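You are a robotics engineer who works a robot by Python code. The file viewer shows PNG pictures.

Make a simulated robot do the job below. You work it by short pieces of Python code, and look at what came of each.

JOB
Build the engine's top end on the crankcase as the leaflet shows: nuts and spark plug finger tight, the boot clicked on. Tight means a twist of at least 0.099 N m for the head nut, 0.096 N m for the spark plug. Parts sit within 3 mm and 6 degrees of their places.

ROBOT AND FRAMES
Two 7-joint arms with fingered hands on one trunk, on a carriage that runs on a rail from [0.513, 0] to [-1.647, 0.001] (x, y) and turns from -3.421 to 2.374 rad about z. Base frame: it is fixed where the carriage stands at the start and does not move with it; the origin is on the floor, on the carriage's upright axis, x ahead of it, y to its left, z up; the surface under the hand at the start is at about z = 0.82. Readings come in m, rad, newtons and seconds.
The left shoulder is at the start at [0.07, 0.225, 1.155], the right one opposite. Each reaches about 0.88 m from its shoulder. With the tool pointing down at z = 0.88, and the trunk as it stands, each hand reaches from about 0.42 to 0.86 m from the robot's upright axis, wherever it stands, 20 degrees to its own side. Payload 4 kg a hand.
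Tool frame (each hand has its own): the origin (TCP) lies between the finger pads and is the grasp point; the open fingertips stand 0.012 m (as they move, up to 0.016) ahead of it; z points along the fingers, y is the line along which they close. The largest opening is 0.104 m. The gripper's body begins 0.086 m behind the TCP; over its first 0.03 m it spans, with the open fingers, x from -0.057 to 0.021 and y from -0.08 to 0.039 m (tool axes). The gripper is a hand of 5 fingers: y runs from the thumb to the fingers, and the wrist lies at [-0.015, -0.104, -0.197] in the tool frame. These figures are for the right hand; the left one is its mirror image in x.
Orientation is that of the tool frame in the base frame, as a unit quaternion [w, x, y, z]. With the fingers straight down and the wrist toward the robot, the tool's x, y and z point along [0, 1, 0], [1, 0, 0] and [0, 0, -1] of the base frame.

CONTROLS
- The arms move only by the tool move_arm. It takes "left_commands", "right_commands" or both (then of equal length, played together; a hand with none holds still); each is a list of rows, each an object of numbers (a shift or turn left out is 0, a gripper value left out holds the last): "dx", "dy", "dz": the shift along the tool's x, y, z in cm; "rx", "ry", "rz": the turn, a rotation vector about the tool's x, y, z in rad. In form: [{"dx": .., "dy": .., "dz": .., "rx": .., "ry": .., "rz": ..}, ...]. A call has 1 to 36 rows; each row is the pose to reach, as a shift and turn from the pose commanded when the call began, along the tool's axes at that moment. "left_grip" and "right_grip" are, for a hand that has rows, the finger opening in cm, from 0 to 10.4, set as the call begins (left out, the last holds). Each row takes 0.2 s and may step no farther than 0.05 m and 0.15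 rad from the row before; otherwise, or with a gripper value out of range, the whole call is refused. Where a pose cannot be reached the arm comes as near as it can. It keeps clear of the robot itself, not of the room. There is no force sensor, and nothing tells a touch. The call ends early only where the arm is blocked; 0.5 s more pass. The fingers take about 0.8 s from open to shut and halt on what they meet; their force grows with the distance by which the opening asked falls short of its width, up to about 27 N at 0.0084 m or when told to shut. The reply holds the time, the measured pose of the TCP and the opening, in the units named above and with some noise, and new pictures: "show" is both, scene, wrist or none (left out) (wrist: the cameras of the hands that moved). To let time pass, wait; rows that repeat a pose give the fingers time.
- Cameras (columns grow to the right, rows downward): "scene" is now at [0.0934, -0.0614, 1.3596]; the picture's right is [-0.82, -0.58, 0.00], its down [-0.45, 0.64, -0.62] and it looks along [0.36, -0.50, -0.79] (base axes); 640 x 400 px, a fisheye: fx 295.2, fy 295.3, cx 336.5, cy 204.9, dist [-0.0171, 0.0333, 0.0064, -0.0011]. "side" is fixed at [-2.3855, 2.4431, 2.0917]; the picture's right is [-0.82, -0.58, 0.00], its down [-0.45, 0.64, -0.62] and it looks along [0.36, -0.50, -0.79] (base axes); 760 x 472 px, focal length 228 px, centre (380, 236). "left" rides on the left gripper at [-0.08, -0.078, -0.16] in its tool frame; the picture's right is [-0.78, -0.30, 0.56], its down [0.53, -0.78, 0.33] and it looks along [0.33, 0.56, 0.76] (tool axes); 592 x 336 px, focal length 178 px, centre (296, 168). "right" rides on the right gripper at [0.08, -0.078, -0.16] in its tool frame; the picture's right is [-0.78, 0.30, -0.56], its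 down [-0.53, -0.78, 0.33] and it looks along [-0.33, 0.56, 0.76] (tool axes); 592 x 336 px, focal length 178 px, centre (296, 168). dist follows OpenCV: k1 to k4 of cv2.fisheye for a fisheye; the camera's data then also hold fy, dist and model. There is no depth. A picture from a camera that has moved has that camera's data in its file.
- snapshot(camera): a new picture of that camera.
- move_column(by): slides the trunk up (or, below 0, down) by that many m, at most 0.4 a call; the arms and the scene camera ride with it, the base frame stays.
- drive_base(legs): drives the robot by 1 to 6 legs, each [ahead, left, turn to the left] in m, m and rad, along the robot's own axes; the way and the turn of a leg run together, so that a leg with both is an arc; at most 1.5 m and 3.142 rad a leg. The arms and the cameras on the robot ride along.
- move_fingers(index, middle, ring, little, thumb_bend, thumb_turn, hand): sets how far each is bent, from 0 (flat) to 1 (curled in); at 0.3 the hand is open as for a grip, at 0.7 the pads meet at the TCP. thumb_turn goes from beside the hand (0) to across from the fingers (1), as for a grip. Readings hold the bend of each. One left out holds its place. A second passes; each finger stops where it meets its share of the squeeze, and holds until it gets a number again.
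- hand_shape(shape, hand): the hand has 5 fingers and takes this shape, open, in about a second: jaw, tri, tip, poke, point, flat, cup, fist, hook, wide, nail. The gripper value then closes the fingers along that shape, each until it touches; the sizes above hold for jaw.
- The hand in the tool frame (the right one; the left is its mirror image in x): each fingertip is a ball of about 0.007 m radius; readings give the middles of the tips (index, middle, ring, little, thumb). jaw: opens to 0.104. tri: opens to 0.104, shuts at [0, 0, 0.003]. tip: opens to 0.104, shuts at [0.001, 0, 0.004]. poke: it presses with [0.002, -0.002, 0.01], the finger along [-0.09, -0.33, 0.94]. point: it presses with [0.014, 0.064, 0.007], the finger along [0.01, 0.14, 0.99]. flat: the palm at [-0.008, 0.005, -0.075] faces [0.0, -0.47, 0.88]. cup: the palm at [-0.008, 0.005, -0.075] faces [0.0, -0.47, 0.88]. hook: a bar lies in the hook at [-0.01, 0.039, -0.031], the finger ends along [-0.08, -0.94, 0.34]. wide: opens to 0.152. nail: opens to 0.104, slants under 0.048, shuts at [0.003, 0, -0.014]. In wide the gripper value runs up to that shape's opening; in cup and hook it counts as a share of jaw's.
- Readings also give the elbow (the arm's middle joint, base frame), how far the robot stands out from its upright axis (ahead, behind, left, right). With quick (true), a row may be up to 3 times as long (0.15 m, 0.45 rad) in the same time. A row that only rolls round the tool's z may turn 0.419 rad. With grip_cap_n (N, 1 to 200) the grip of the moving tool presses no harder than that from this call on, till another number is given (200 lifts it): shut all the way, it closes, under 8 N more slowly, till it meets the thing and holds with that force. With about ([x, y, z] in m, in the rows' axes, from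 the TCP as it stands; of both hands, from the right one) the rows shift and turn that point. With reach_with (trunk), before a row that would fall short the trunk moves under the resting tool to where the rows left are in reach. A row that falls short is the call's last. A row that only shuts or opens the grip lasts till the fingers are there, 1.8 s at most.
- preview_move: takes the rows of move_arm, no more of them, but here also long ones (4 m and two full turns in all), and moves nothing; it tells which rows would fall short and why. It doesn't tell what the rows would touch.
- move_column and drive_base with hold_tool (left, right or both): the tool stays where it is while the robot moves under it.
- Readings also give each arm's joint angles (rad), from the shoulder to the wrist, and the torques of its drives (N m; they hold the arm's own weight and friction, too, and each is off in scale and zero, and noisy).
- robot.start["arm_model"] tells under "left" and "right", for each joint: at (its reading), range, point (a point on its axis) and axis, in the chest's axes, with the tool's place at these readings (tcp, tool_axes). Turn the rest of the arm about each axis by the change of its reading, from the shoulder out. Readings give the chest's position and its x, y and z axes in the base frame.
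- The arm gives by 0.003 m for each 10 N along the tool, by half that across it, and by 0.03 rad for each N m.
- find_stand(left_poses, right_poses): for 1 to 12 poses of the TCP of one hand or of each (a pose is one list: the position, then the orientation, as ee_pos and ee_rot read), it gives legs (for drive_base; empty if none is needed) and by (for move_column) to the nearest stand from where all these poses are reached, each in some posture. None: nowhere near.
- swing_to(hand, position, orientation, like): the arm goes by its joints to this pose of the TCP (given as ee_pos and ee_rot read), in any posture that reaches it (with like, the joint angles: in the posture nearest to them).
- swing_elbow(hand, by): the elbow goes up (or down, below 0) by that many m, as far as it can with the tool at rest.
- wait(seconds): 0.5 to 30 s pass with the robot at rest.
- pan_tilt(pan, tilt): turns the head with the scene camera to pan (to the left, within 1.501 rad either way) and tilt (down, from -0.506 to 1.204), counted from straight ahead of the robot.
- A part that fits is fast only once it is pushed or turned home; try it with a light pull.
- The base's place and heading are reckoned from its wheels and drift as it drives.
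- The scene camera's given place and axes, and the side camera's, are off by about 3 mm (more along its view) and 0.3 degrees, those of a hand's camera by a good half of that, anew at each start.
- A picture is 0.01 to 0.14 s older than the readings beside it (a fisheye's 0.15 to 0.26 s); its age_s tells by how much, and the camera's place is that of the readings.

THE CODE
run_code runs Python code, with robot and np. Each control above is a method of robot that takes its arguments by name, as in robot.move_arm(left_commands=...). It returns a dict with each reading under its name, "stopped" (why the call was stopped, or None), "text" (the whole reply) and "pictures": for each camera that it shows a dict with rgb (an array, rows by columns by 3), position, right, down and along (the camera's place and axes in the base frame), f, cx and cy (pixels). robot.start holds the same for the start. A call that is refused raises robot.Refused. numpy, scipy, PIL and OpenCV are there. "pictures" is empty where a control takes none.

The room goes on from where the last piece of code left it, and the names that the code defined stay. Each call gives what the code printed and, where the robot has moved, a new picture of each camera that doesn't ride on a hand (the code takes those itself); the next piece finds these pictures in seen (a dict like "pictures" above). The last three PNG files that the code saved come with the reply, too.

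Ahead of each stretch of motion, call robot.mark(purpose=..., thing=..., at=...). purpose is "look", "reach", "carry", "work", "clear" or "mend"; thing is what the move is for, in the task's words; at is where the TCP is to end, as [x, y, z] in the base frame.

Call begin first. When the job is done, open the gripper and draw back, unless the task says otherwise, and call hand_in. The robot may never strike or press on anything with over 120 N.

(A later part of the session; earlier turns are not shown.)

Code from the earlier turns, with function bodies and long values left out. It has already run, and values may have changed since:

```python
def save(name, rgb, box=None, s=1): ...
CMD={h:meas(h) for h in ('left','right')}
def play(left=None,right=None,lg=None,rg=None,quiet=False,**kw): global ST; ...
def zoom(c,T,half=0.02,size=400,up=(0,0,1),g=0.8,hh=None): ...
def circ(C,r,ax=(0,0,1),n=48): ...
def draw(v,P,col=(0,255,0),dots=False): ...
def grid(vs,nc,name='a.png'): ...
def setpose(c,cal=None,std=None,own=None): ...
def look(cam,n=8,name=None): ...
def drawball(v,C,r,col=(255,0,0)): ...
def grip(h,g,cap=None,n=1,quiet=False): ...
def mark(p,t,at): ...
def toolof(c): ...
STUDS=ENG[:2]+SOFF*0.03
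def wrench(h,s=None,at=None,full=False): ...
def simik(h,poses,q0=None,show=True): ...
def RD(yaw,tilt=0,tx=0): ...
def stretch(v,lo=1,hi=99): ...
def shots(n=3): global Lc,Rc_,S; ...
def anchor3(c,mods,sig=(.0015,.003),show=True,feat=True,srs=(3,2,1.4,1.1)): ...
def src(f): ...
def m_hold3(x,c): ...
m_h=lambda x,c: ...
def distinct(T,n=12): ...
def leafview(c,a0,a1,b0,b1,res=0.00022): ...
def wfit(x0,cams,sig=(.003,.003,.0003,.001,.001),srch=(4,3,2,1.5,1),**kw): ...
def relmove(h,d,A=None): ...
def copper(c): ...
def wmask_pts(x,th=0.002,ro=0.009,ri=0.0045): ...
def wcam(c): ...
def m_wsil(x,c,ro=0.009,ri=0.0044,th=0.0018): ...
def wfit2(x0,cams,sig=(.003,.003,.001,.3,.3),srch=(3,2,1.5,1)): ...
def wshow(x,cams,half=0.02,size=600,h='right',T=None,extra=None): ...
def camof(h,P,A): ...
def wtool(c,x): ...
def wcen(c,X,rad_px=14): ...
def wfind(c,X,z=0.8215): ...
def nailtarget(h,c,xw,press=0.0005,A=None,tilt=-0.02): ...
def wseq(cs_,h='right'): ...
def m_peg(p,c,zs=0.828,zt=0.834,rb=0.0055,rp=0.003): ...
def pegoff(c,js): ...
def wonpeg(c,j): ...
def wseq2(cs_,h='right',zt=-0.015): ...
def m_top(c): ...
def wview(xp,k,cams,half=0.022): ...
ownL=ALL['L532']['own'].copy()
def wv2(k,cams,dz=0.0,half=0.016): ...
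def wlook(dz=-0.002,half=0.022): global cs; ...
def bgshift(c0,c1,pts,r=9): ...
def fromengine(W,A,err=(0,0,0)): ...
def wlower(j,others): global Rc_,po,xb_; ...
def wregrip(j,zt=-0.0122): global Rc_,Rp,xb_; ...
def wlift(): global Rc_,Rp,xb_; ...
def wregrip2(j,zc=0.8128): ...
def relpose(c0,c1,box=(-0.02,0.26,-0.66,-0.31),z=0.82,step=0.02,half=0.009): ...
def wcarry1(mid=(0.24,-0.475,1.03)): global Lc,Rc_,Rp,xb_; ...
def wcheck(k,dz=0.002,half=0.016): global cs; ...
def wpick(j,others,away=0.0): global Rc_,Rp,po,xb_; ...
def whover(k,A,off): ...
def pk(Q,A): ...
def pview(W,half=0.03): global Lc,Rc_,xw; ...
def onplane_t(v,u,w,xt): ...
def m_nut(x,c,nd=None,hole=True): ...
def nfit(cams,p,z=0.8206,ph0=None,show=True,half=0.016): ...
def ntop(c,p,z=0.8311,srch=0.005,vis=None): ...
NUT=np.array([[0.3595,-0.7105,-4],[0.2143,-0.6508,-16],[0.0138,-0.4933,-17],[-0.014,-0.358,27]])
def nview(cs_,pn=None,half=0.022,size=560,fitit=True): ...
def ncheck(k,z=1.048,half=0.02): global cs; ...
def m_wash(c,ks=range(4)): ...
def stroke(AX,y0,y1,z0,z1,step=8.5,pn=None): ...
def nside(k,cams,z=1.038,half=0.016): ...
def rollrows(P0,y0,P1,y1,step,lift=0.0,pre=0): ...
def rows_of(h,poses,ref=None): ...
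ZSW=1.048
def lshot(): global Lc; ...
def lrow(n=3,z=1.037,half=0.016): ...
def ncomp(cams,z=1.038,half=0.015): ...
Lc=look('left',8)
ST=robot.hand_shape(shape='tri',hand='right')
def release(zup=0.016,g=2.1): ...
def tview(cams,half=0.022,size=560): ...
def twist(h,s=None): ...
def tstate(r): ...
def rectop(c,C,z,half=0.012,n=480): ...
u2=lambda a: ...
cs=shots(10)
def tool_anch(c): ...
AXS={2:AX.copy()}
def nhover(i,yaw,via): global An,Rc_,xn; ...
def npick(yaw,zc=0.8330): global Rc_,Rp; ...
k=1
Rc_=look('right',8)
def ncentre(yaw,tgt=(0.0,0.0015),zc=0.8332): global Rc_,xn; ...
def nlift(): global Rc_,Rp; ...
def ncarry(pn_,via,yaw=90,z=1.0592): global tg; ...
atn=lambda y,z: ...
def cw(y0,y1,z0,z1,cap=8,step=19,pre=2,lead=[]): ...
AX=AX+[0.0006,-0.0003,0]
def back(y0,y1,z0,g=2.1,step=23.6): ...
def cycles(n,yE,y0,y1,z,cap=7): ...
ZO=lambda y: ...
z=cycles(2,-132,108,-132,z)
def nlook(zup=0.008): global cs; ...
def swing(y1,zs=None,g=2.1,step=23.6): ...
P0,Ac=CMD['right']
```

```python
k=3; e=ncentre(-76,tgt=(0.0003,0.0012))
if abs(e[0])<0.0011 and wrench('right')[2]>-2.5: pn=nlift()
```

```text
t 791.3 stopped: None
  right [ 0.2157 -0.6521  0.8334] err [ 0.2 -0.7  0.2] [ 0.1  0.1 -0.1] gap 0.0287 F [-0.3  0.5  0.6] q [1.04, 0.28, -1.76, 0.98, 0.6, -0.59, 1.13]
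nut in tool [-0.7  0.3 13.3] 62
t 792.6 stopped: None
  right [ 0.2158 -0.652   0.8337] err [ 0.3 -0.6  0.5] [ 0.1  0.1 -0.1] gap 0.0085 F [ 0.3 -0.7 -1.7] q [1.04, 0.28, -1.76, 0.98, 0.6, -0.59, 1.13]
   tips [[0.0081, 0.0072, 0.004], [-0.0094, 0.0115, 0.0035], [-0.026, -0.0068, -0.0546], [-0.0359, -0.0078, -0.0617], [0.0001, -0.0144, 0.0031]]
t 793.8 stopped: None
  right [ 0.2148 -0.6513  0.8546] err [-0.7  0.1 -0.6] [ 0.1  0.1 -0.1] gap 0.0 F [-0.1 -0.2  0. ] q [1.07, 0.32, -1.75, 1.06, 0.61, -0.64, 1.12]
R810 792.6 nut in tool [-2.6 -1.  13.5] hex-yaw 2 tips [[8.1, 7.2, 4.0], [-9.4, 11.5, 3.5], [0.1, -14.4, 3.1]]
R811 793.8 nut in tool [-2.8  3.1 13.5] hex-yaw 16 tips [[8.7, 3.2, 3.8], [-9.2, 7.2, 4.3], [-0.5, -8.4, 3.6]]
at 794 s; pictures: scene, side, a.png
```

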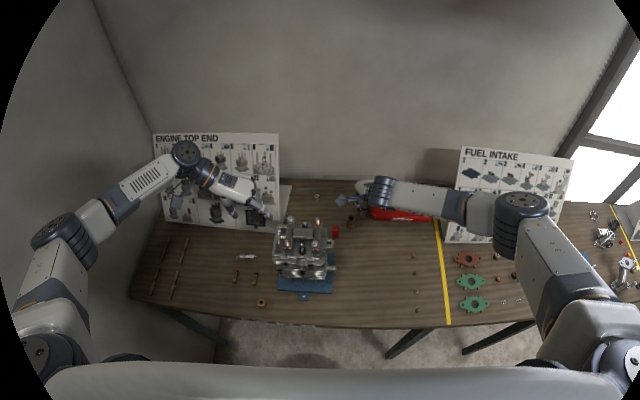

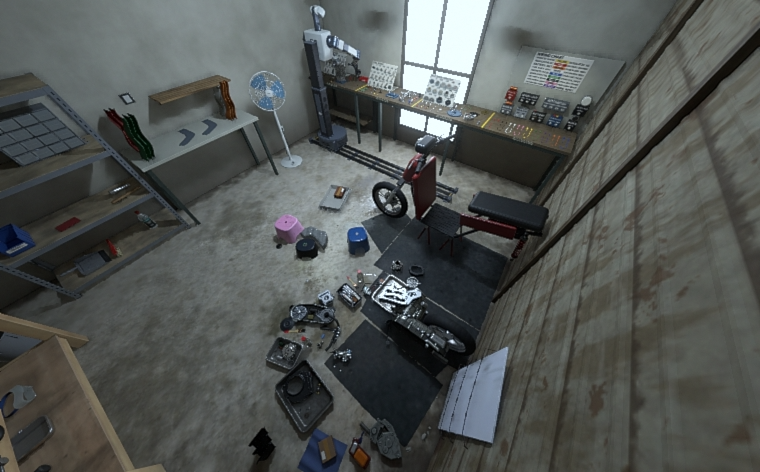

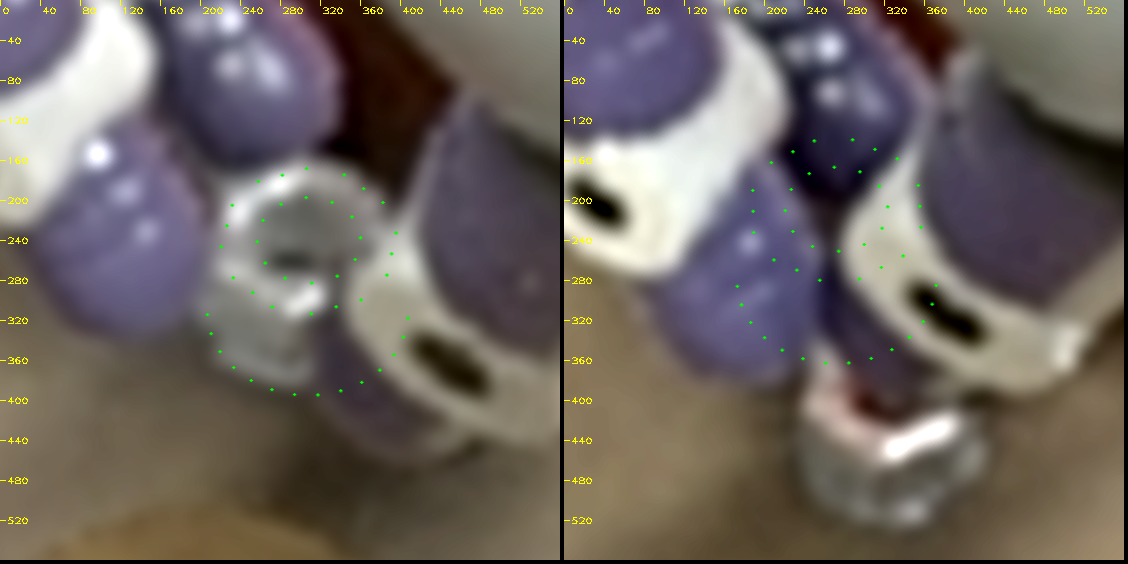

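```python
mark('mend','head nut',np.r_[NUT[1,:2],0.834])
P0,Ac=CMD['right']; r=play(right=[(P0-[0,0,0.002],Ac),(P0-[0,0,0.006],Ac)],rg=2.8,grip_cap_n=10)
Rc_=look('right',8); P,A=toolof(Rc_); xn=ntop(Rc_,NUT[1,:2],0.8308,0.008); print(xn,np.degrees(xn[3]),(A.T@(xn[:3]-P)*1000).round(1),ST['right_fingertips'])
v=stretch(zoom(Rc_,xn[:3]+[0,0,0.012],0.04,500),0.5,99.7); draw(v,m_nut(xn,Rc_)[0],dots=True); save('a.png',v['rgb'])
```

```text
t 794.7 stopped: None
  right [ 0.2169 -0.6525  0.8488] err [ 1.4 -1.1 -0.4] [0.1 0.1 0. ] gap 0.0248 F [-0.4  0.5  0.5] q [1.06, 0.3, -1.75, 1.04, 0.6, -0.62, 1.12]
[ 0.2117 -0.6488  0.8206 -0.1817] -10.413056135684739 [-3.6 -2.3 29.4] [[0.0089, 0.0206, 0.0041], [-0.0089, 0.021, 0.0046], [-0.0251, -0.0069, -0.0553], [-0.0372, -0.0092, -0.0618], [-0.0001, -0.0212, 0.0028]]
at 795 s; pictures: scene, side, a.png
```

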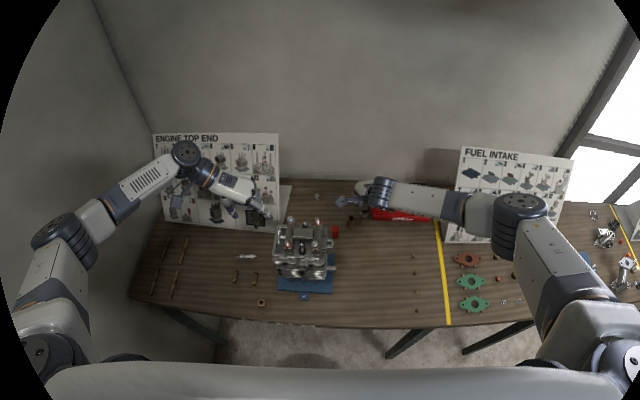

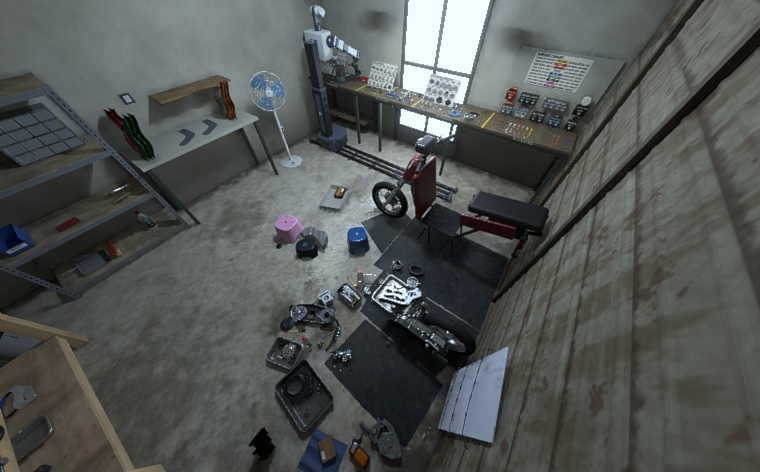

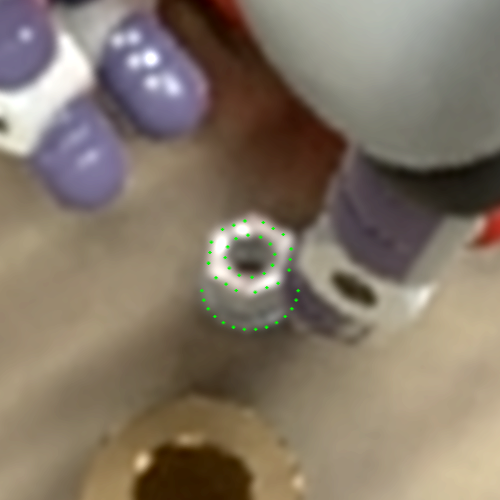

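```python
e=ncentre(-70,tgt=(0.0008,0.001),zc=0.8337)
if abs(e[0]-0.0003)<0.0011:
    r=grip('right',0,cap=5); Rp=look('right',5); pn=nview([Rp],np.array([0.0,0.0,0.0138]))
```

```text
t 795.8 stopped: None
  right [ 0.2106 -0.6514  0.8338] err [ 0.3 -2.1  0.1] [0.1 0.1 0.1] gap 0.025 F [-0.3 -0.2 -0.3] q [1.05, 0.3, -1.79, 0.98, 0.69, -0.5, 0.97]
nut in tool [ 2.  -0.8 13.3] 64
at 796 s; pictures: scene, side
```

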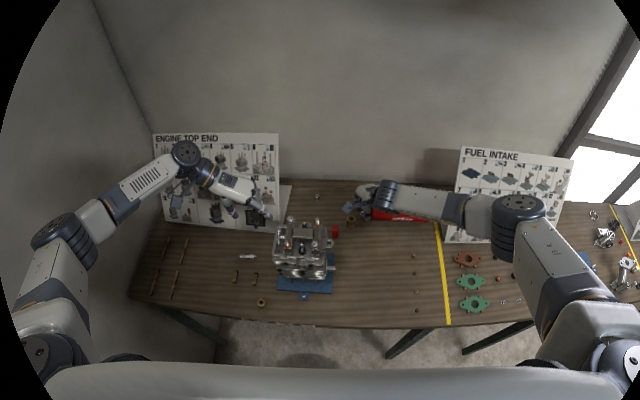

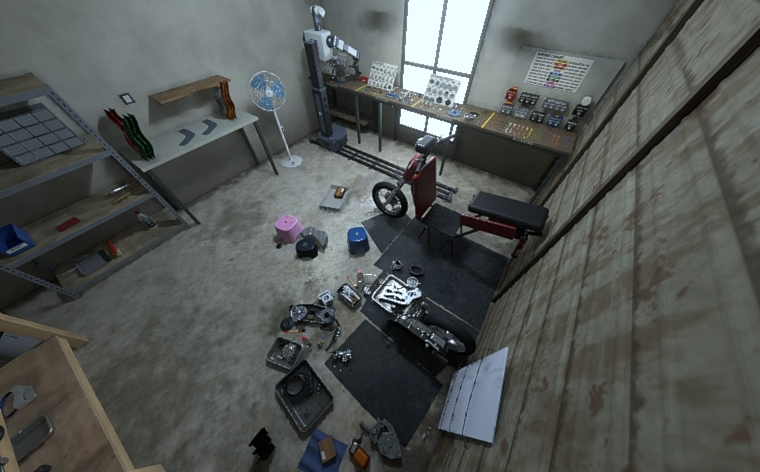

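```python
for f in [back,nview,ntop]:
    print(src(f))
Rc_=look('right',8); P,A=toolof(Rc_); xn=ntop(Rc_,P[:2],P[2]-0.0133+0.0102,0.005); print(P,xn,(A.T@(xn[:3]-P)*1000).round(1),np.degrees(xn[3]),CMD['right'][0])
v=stretch(zoom(Rc_,xn[:3],0.03,600),0.5,99.7); draw(v,m_nut(xn,Rc_)[0],dots=True); save('a.png',v['rgb'])
print(ST['right_fingertips'])
```

```text
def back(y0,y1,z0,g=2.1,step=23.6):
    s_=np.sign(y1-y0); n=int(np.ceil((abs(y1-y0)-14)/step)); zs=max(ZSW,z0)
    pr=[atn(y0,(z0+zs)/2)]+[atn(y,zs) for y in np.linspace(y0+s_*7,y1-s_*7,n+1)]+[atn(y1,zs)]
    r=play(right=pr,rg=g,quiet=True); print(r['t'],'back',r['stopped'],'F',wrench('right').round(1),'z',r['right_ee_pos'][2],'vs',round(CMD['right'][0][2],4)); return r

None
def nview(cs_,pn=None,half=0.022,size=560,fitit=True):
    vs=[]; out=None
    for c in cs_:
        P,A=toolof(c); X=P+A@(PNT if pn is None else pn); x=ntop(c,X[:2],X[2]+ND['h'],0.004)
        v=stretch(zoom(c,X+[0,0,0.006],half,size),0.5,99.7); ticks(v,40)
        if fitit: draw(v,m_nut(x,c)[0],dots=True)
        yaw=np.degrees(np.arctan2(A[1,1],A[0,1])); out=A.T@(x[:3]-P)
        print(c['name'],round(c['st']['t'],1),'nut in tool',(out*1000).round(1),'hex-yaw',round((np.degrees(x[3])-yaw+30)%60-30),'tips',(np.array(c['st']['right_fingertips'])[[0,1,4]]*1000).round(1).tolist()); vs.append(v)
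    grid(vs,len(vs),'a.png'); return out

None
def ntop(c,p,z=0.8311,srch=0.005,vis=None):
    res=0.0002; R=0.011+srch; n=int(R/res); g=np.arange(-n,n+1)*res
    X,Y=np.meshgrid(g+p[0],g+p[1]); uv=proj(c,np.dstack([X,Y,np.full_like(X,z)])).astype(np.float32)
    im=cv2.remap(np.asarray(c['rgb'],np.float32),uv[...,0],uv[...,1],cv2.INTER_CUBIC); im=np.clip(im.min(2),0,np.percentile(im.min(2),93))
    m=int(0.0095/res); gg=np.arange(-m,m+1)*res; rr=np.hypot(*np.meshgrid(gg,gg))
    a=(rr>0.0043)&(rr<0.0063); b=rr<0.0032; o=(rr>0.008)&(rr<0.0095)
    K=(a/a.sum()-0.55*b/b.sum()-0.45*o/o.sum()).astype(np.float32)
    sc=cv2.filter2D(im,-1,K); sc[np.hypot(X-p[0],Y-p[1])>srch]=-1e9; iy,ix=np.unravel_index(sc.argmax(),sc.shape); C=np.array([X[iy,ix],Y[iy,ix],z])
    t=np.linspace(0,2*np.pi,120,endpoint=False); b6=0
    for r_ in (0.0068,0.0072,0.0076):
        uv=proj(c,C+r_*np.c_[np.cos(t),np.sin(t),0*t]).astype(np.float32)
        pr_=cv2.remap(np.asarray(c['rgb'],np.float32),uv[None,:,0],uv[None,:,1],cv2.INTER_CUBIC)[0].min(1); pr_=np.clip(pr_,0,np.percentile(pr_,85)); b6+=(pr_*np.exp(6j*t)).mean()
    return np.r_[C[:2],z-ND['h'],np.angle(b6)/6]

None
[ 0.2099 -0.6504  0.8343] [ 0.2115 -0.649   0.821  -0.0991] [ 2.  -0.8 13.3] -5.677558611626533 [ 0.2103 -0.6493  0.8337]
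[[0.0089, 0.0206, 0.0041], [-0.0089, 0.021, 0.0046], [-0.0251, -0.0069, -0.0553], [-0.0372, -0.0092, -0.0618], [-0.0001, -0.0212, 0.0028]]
at 796 s; pictures: a.png
```

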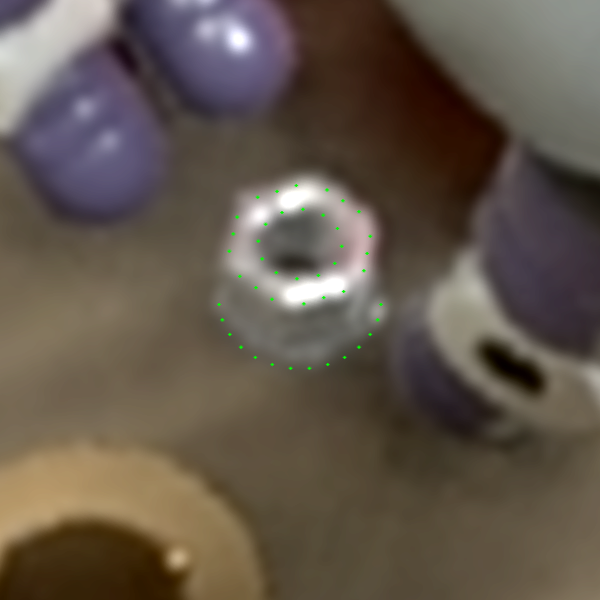

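```python
mark('reach','head nut',[0.2115,-0.649,0.8337])
e=ncentre(-70,tgt=(0.0003,0.0003),zc=0.8337)
v=stretch(zoom(Rc_,xn[:3],0.03,600),0.5,99.7); draw(v,m_nut(xn,Rc_)[0],dots=True); save('a.png',v['rgb'])
print(ST['right_ee_pos'],wrench('right').round(1))
```

```text
t 796.7 stopped: None
  right [ 0.2113 -0.6488  0.8334] err [-0.2 -1.1 -0.3] [-0.   0.1  0.1] gap 0.025 F [-0.5  0.4  0.1] q [1.05, 0.31, -1.78, 0.99, 0.68, -0.5, 0.98]
nut in tool [ 0.6  1.5 13.3] 64
[0.2113, -0.6488, 0.8334] [-0.5  0.4  0.1]
at 797 s; pictures: scene, side, a.png
```

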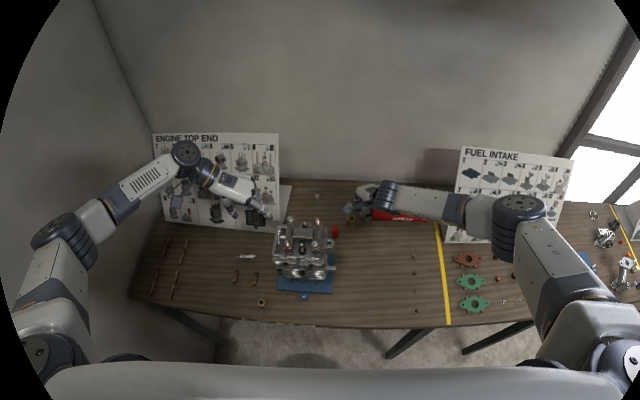

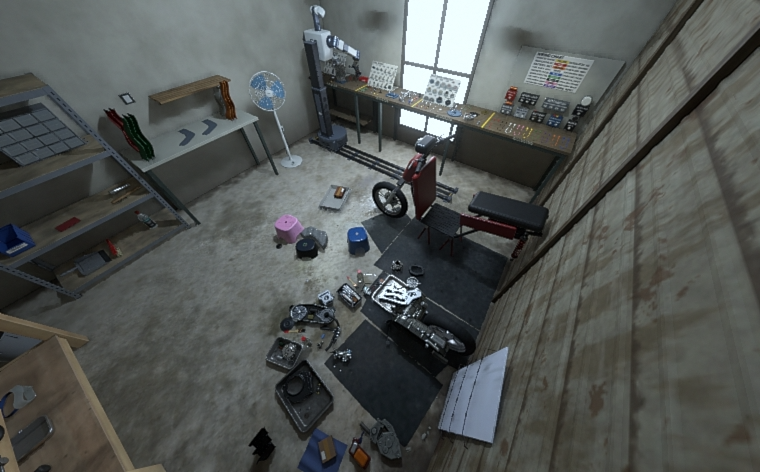

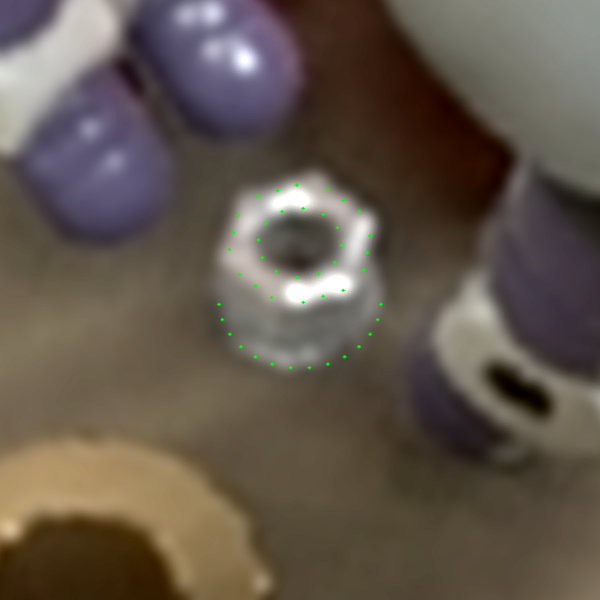

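```python
r=grip('right',0,cap=4); Rp=look('right',6); print(wrench('right').round(1)); nview([Rp],np.array([-0.0004,0.0,0.0135]))
```

```text
t 798.2 stopped: None
  right [ 0.2113 -0.6489  0.8334] err [-0.2 -1.2 -0.3] [-0.   0.1  0.1] gap 0.0054 F [-0.2  0.5  0.2] q [1.05, 0.31, -1.78, 0.99, 0.68, -0.5, 0.98]
   tips [[0.009, 0.0117, 0.0043], [-0.0094, 0.0114, 0.0044], [-0.0248, -0.007, -0.0604], [-0.0355, -0.0083, -0.0654], [-0.0005, -0.0102, 0.0035]]
[-0.2  0.5  0.2]
R816 798.2 nut in tool [ 0.6  3.1 13.5] hex-yaw 8 tips [[9.0, 11.7, 4.3], [-9.4, 11.4, 4.4], [-0.5, -10.2, 3.5]]
at 798 s; pictures: scene, side, a.png
```

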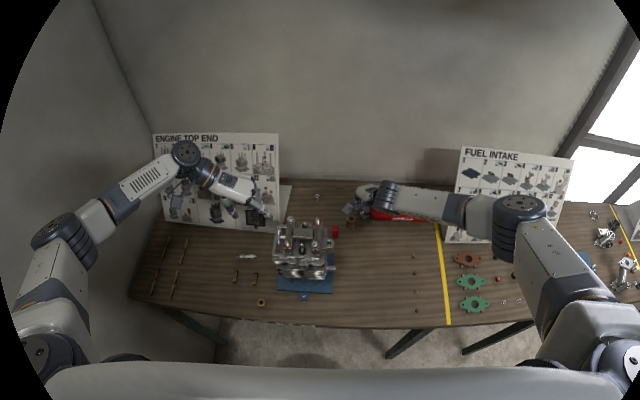

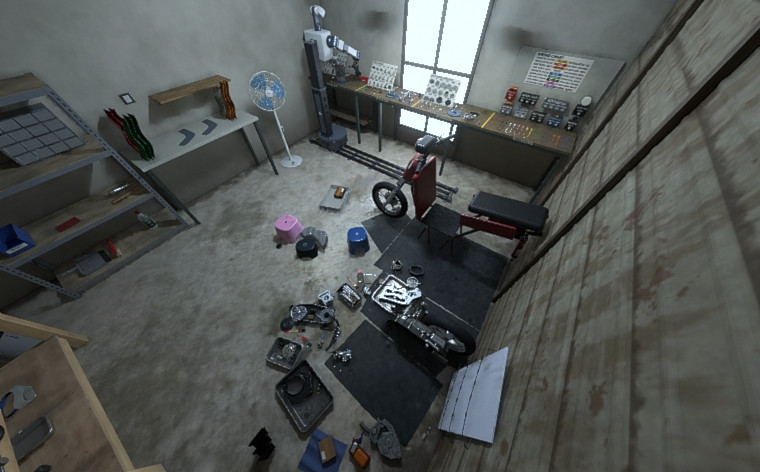

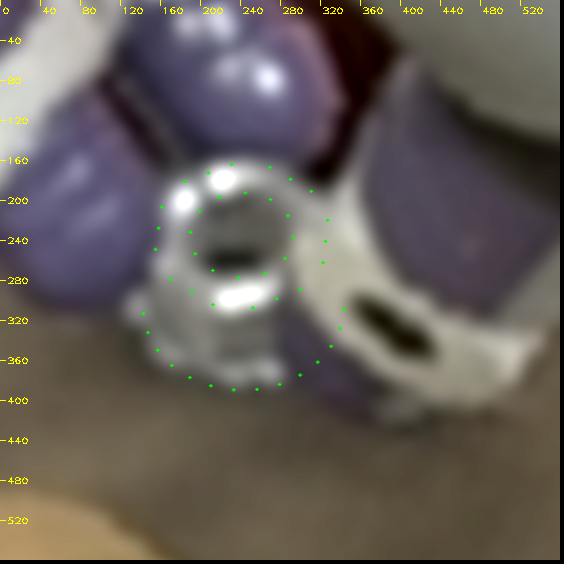

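```python
P0,Ac=CMD['right']; mark('carry','head nut',np.r_[STUDS[k],1.05])
r=play(right=[(P0+[0,0,0.003],Ac),(P0+[0,0,0.009],Ac),(P0+[0,0,0.022],Ac)],grip_cap_n=3)
Rc_=look('right',6); o=nview([Rp,Rc_],np.array([-0.0004,0.002,0.0135]))
```

```text
t 799.5 stopped: None
  right [ 0.2118 -0.6482  0.8562] err [ 0.3 -0.5  0.5] [-0.   0.1  0.1] gap 0.0057 F [-0.6  1.   1.5] q [1.09, 0.34, -1.8, 1.08, 0.68, -0.55, 1.01]
R816 798.2 nut in tool [ 0.7  3.  13.5] hex-yaw 8 tips [[9.0, 11.7, 4.3], [-9.4, 11.4, 4.4], [-0.5, -10.2, 3.5]]
R817 799.5 nut in tool [ 0.4  2.7 13.5] hex-yaw 10 tips [[9.0, 11.7, 4.3], [-9.4, 11.4, 4.4], [0.4, -10.5, 4.5]]
at 800 s; pictures: scene, side, a.png
```

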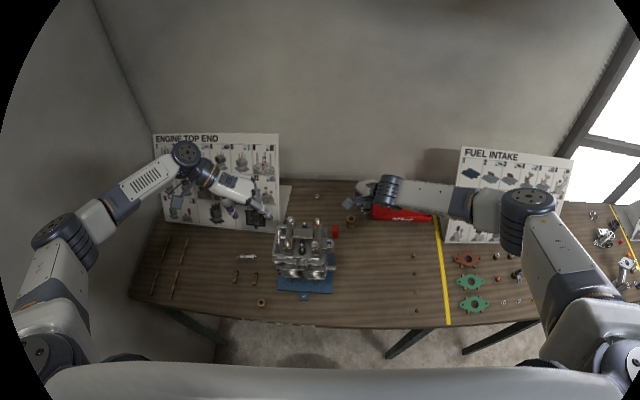

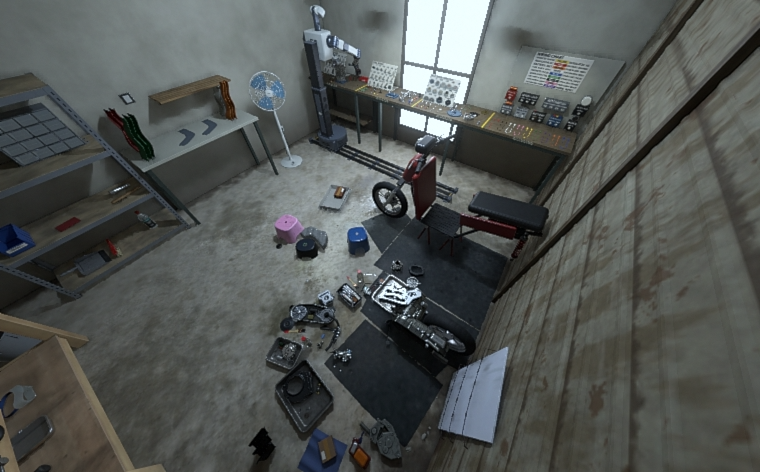

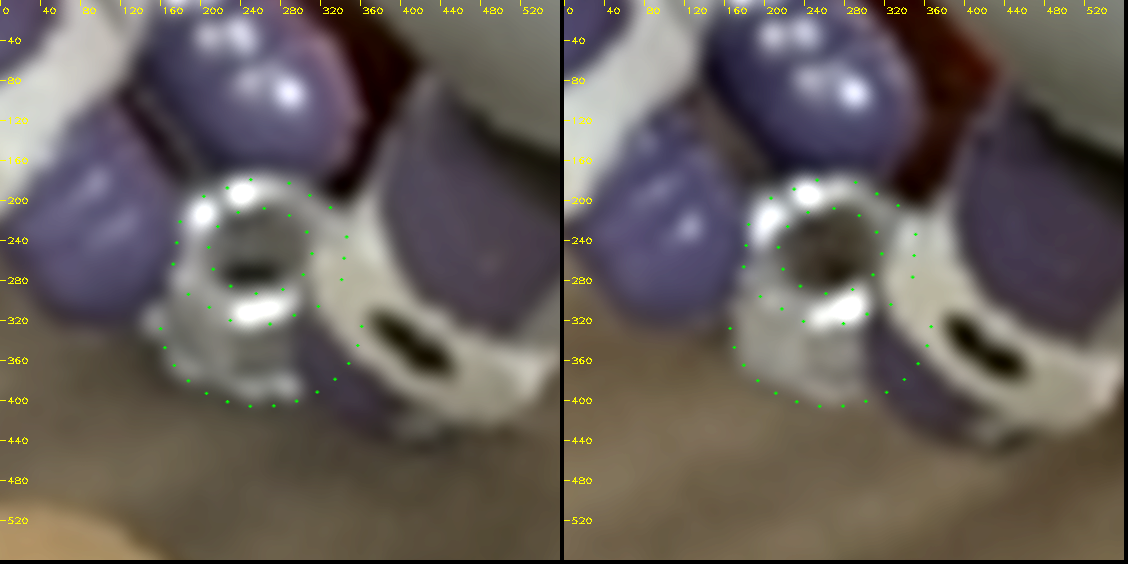

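```python
pn=np.array([0.0003,0.0022])
vs=ncarry(pn,[(np.array([0.215,-0.635,0.96]),RD(-50)),(np.array([0.25,-0.555,1.09]),RD(25))])
```

```text
22 [ 1.14 -0.   -1.95  0.99  0.74 -1.72 -2.1 ] [ 1.42  0.54 -1.6   1.38  2.12 -0.45  0.94]
t 804.4 stopped: None
  right [ 0.3286 -0.4815  1.0603] err [-0.1  0.7  1.1] [ 0.1 -0.   0.1] gap 0.0066 F [-0.4 -0.  -0.2] q [1.4, -0.01, -1.67, 0.98, 2.04, -1.73, -2.1]
[[9.0, 11.7, 4.3], [-9.4, 11.4, 4.4], [1.9, -10.1, 3.3]]
right right [ 0.73 -0.69  0.  ] px/mm 20.0
left right [-0.1   0.99  0.  ] px/mm 20.0
at 804 s; pictures: scene, side, a.png
```

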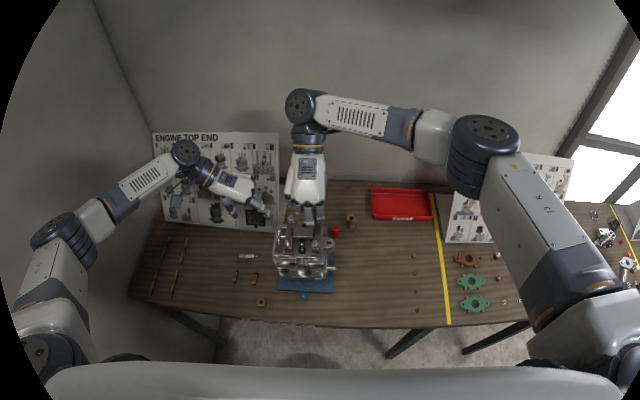

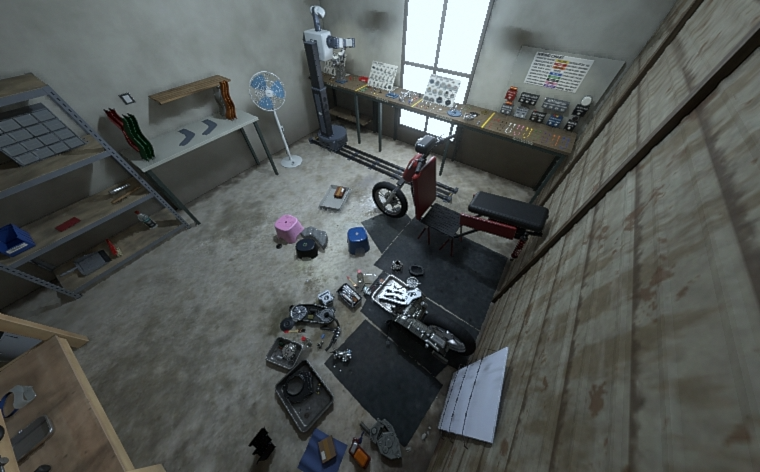

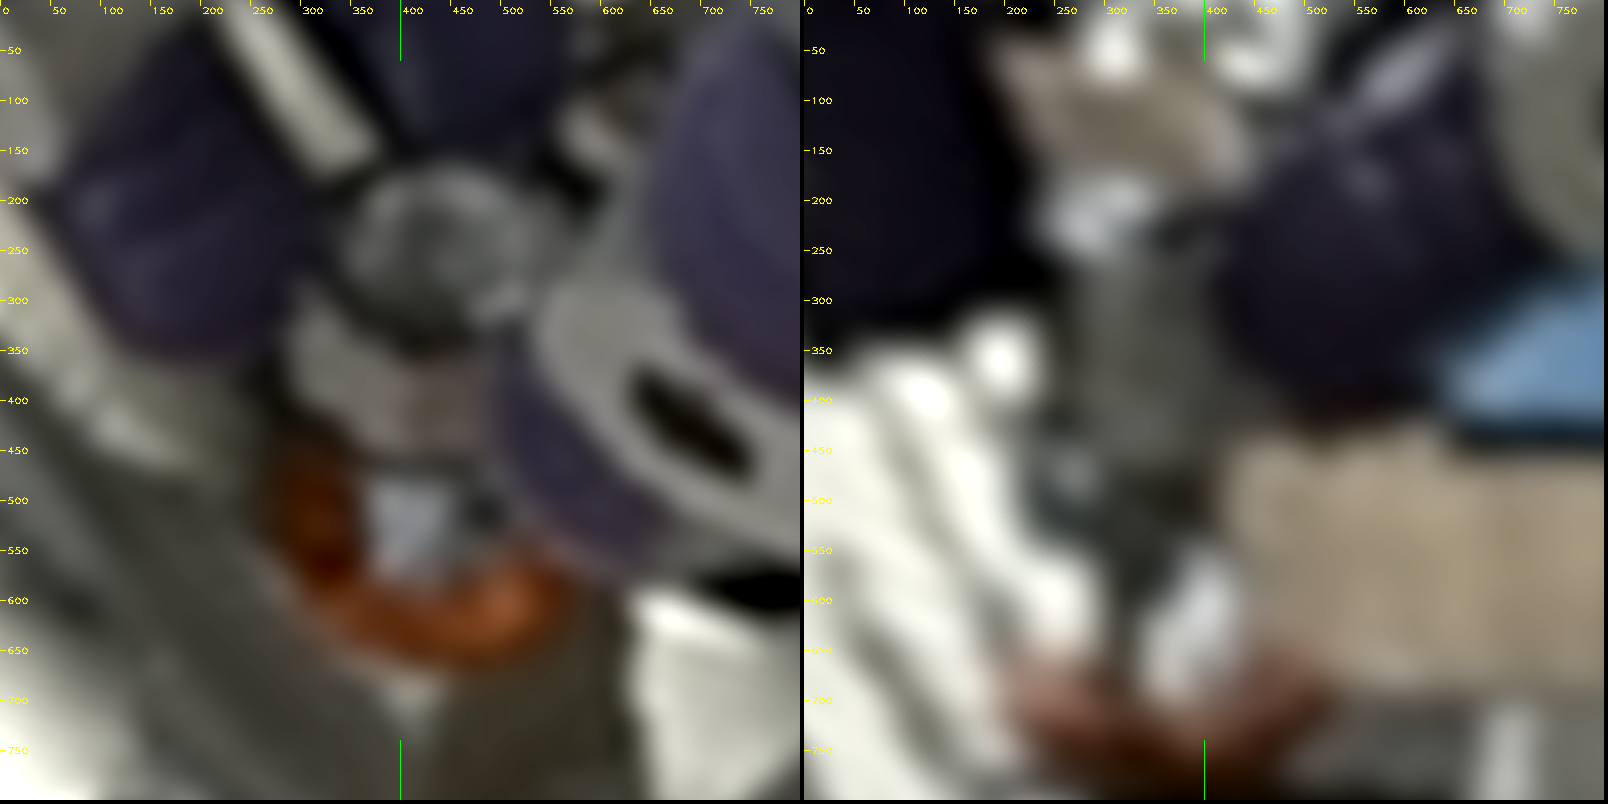

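```python
anchor3(Rc_,m_top(Rc_)+m_wash(Rc_))
Pa,Aa=tool_anch(Rc_); print('tool anchored',Pa, 'nut axis',Pa+Aa@np.r_[pn,0.0135]-np.r_[STUDS[k],0])
vs=[]
for c in (Rc_,Lc):
    v=stretch(zoom(c,np.r_[STUDS[k],1.045],0.02,700),0.5,99.7)
    C=Pa+Aa@np.r_[pn,0.0135]
    draw(v,circ(C,0.0081,np.array([0,0,1.]),30),(0,255,0),True); draw(v,circ(C+[0,0,0.0102],0.004,np.array([0,0,1.]),20),(0,255,0),True)
    draw(v,circ(np.r_[STUDS[k],1.0304],0.008,np.array([0,0,1.]),30),(0,255,255),True)
    for t in np.array(ST['right_fingertips'])[[0,1,4]]: drawball(v,Pa+Aa@t,0.007)
    vs.append(v)
grid(vs,2,'a.png')
```

```text
anchor R821 0 137 [-0.7  1.3 -2.3  0.4 -0.1  4. ]
tool anchored [ 0.3317 -0.4796  1.0548] nut axis [0.0046 0.0021 1.0413]
at 804 s; pictures: a.png
```

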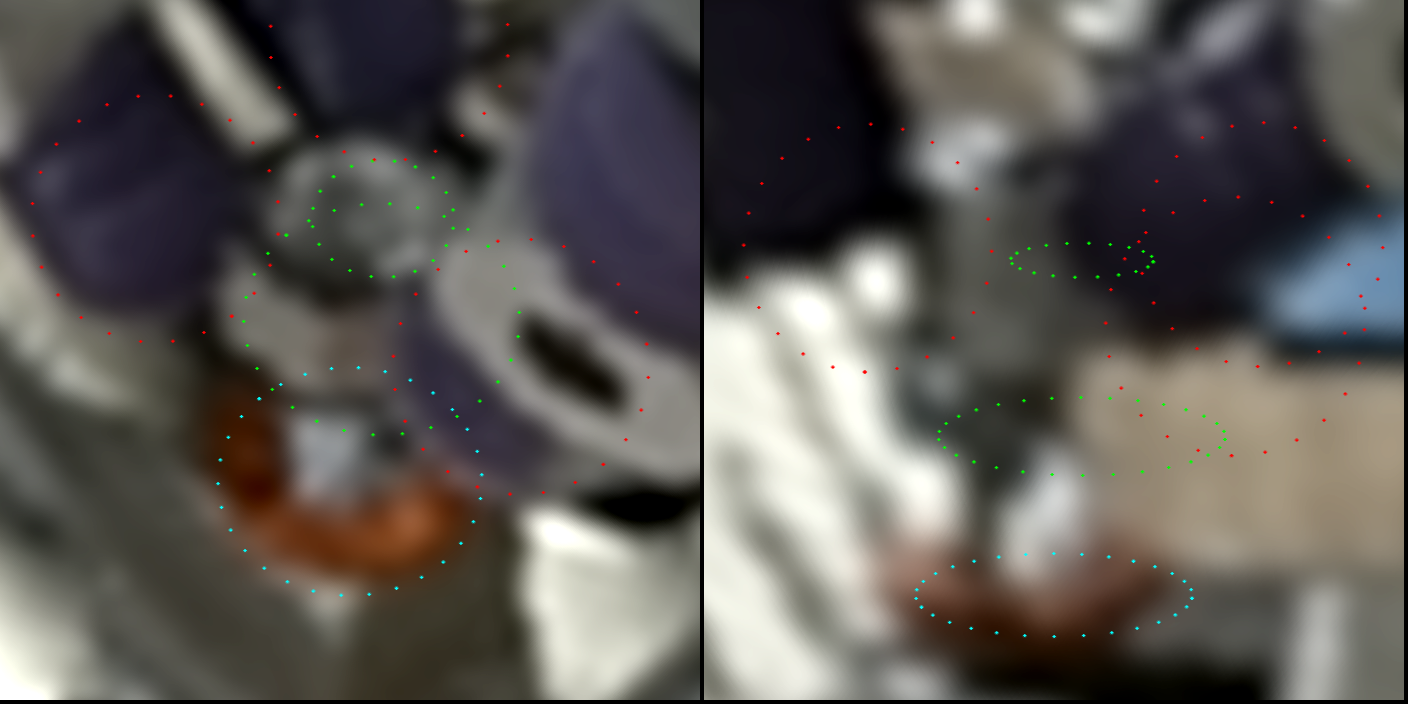

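```python
P0,Ac=CMD['right']; G=P0+[-0.001,0,0]; G[2]=1.0525
mark('carry','head nut',G)
r=play(right=[(P0+[-0.001,0,-0.001],Ac),(P0+[-0.001,0,-0.004],Ac),(G,Ac)])
vs=ncheck(k,1.043)
```

```text
t 805.4 stopped: None
  right [ 0.3287 -0.4828  1.0533] err [ 1.  -0.6  0.8] [0.  0.  0.1] gap 0.0061 F [-0.4  0.1 -1.1] q [1.39, -0.01, -1.67, 0.97, 2.03, -1.73, -2.12]
[[9.0, 11.7, 4.3], [-9.4, 11.4, 4.4], [1.9, -10.1, 3.3]]
right right [ 0.72 -0.69  0.  ] px/mm 20.0
left right [-0.1   0.99  0.  ] px/mm 20.0
at 805 s; pictures: scene, side, a.png
```

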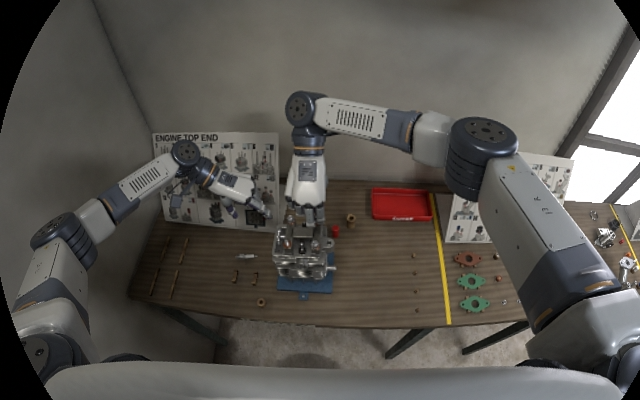

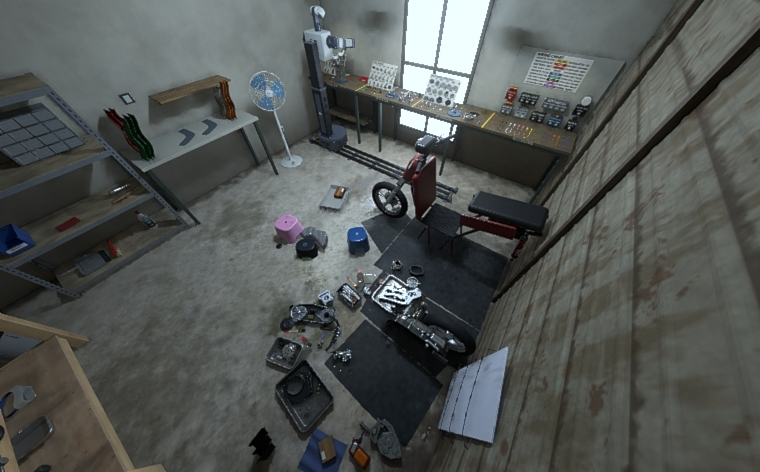

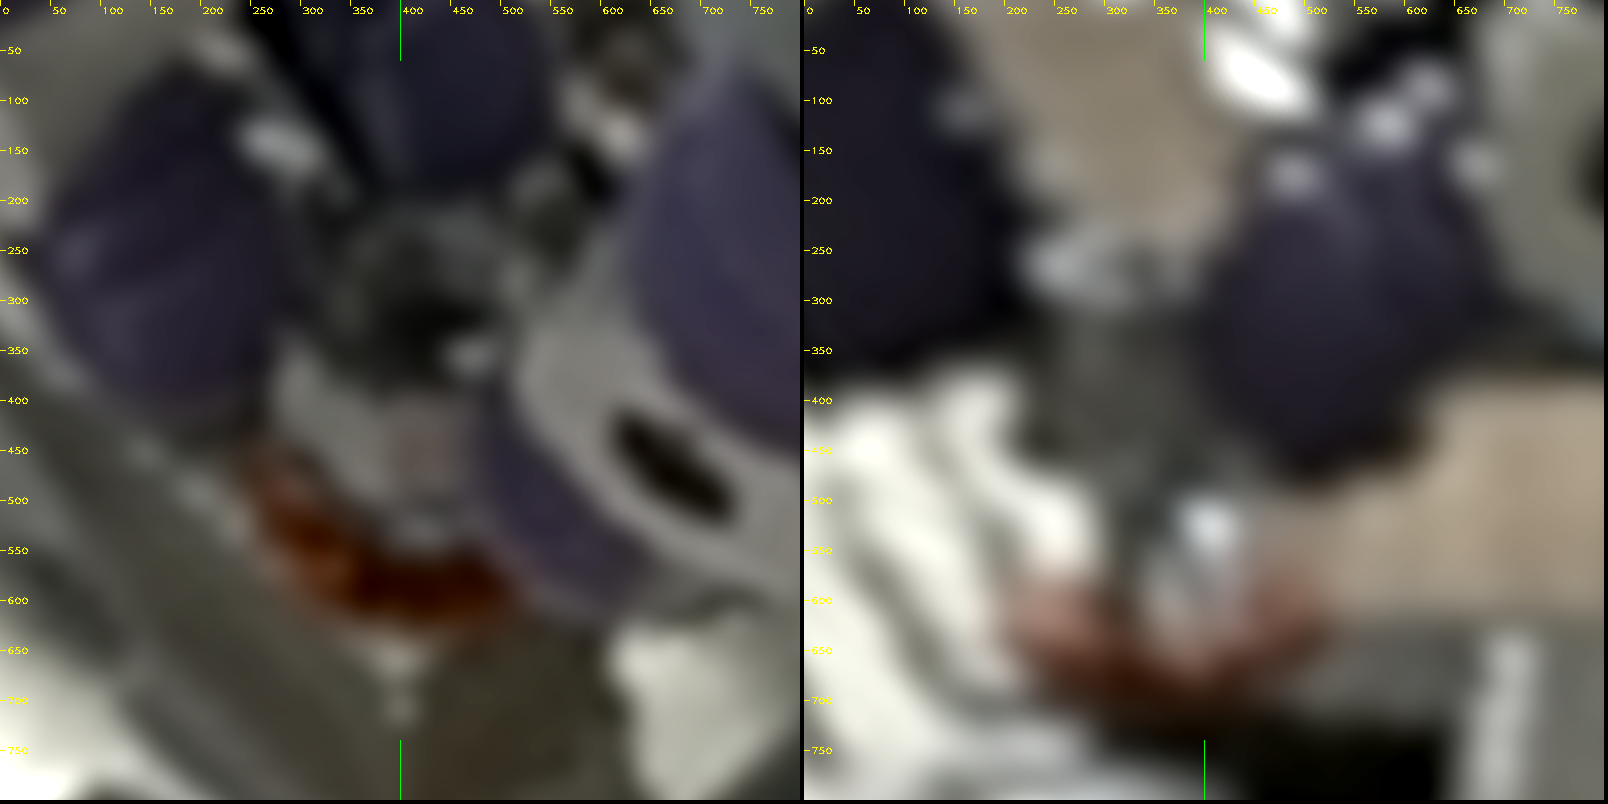

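```python
P0,Ac=CMD['right']; G=P0.copy(); G[2]=1.0485
r=play(right=[(P0+[0,0,-0.002],Ac),(G,Ac)])
vs=ncheck(k,1.041)
PN=np.array([0.0,0.0012,0]); AX=G+Ac@np.r_[pn,0]; ZO=lambda y:0.0
for y0,y1 in ((90,-150),(90,160)):
    o=simik('right',[atn(y,1.048) for y in np.linspace(y0,y1,13)],show=False); print(y0,y1,o[-1][:7].round(2),o[:,:7].min(0).round(2),o[:,:7].max(0).round(2))
```

```text
t 806.2 stopped: None
  right [ 0.3287 -0.483   1.0508] err [ 1.  -0.8  2.3] [-0.1  0.   0.1] gap 0.0046 F [-2.   1.5 -3.6] q [1.39, -0.01, -1.69, 0.97, 2.03, -1.71, -2.13]
[[9.0, 11.7, 4.3], [-9.4, 11.4, 4.4], [-0.3, -11.5, 3.9]]
right right [ 0.72 -0.7   0.  ] px/mm 20.0
left right [-0.11  0.99  0.  ] px/mm 20.0
90 -150 [ 1.15 -0.04 -1.51  1.49  0.76 -2.15  2.47] [ 1.15 -0.04 -1.91  0.98  0.62 -2.15 -2.12] [ 1.52  0.45 -1.51  1.94  2.07 -0.58  2.47]
90 160 [ 1.48 -0.19 -1.89  1.08  1.69 -1.9  -3.05] [ 1.38 -0.19 -1.89  0.91  1.69 -1.91 -3.05] [ 1.48 -0.01 -1.69  1.08  2.03 -1.7  -2.12]
at 806 s; pictures: scene, side, a.png
```

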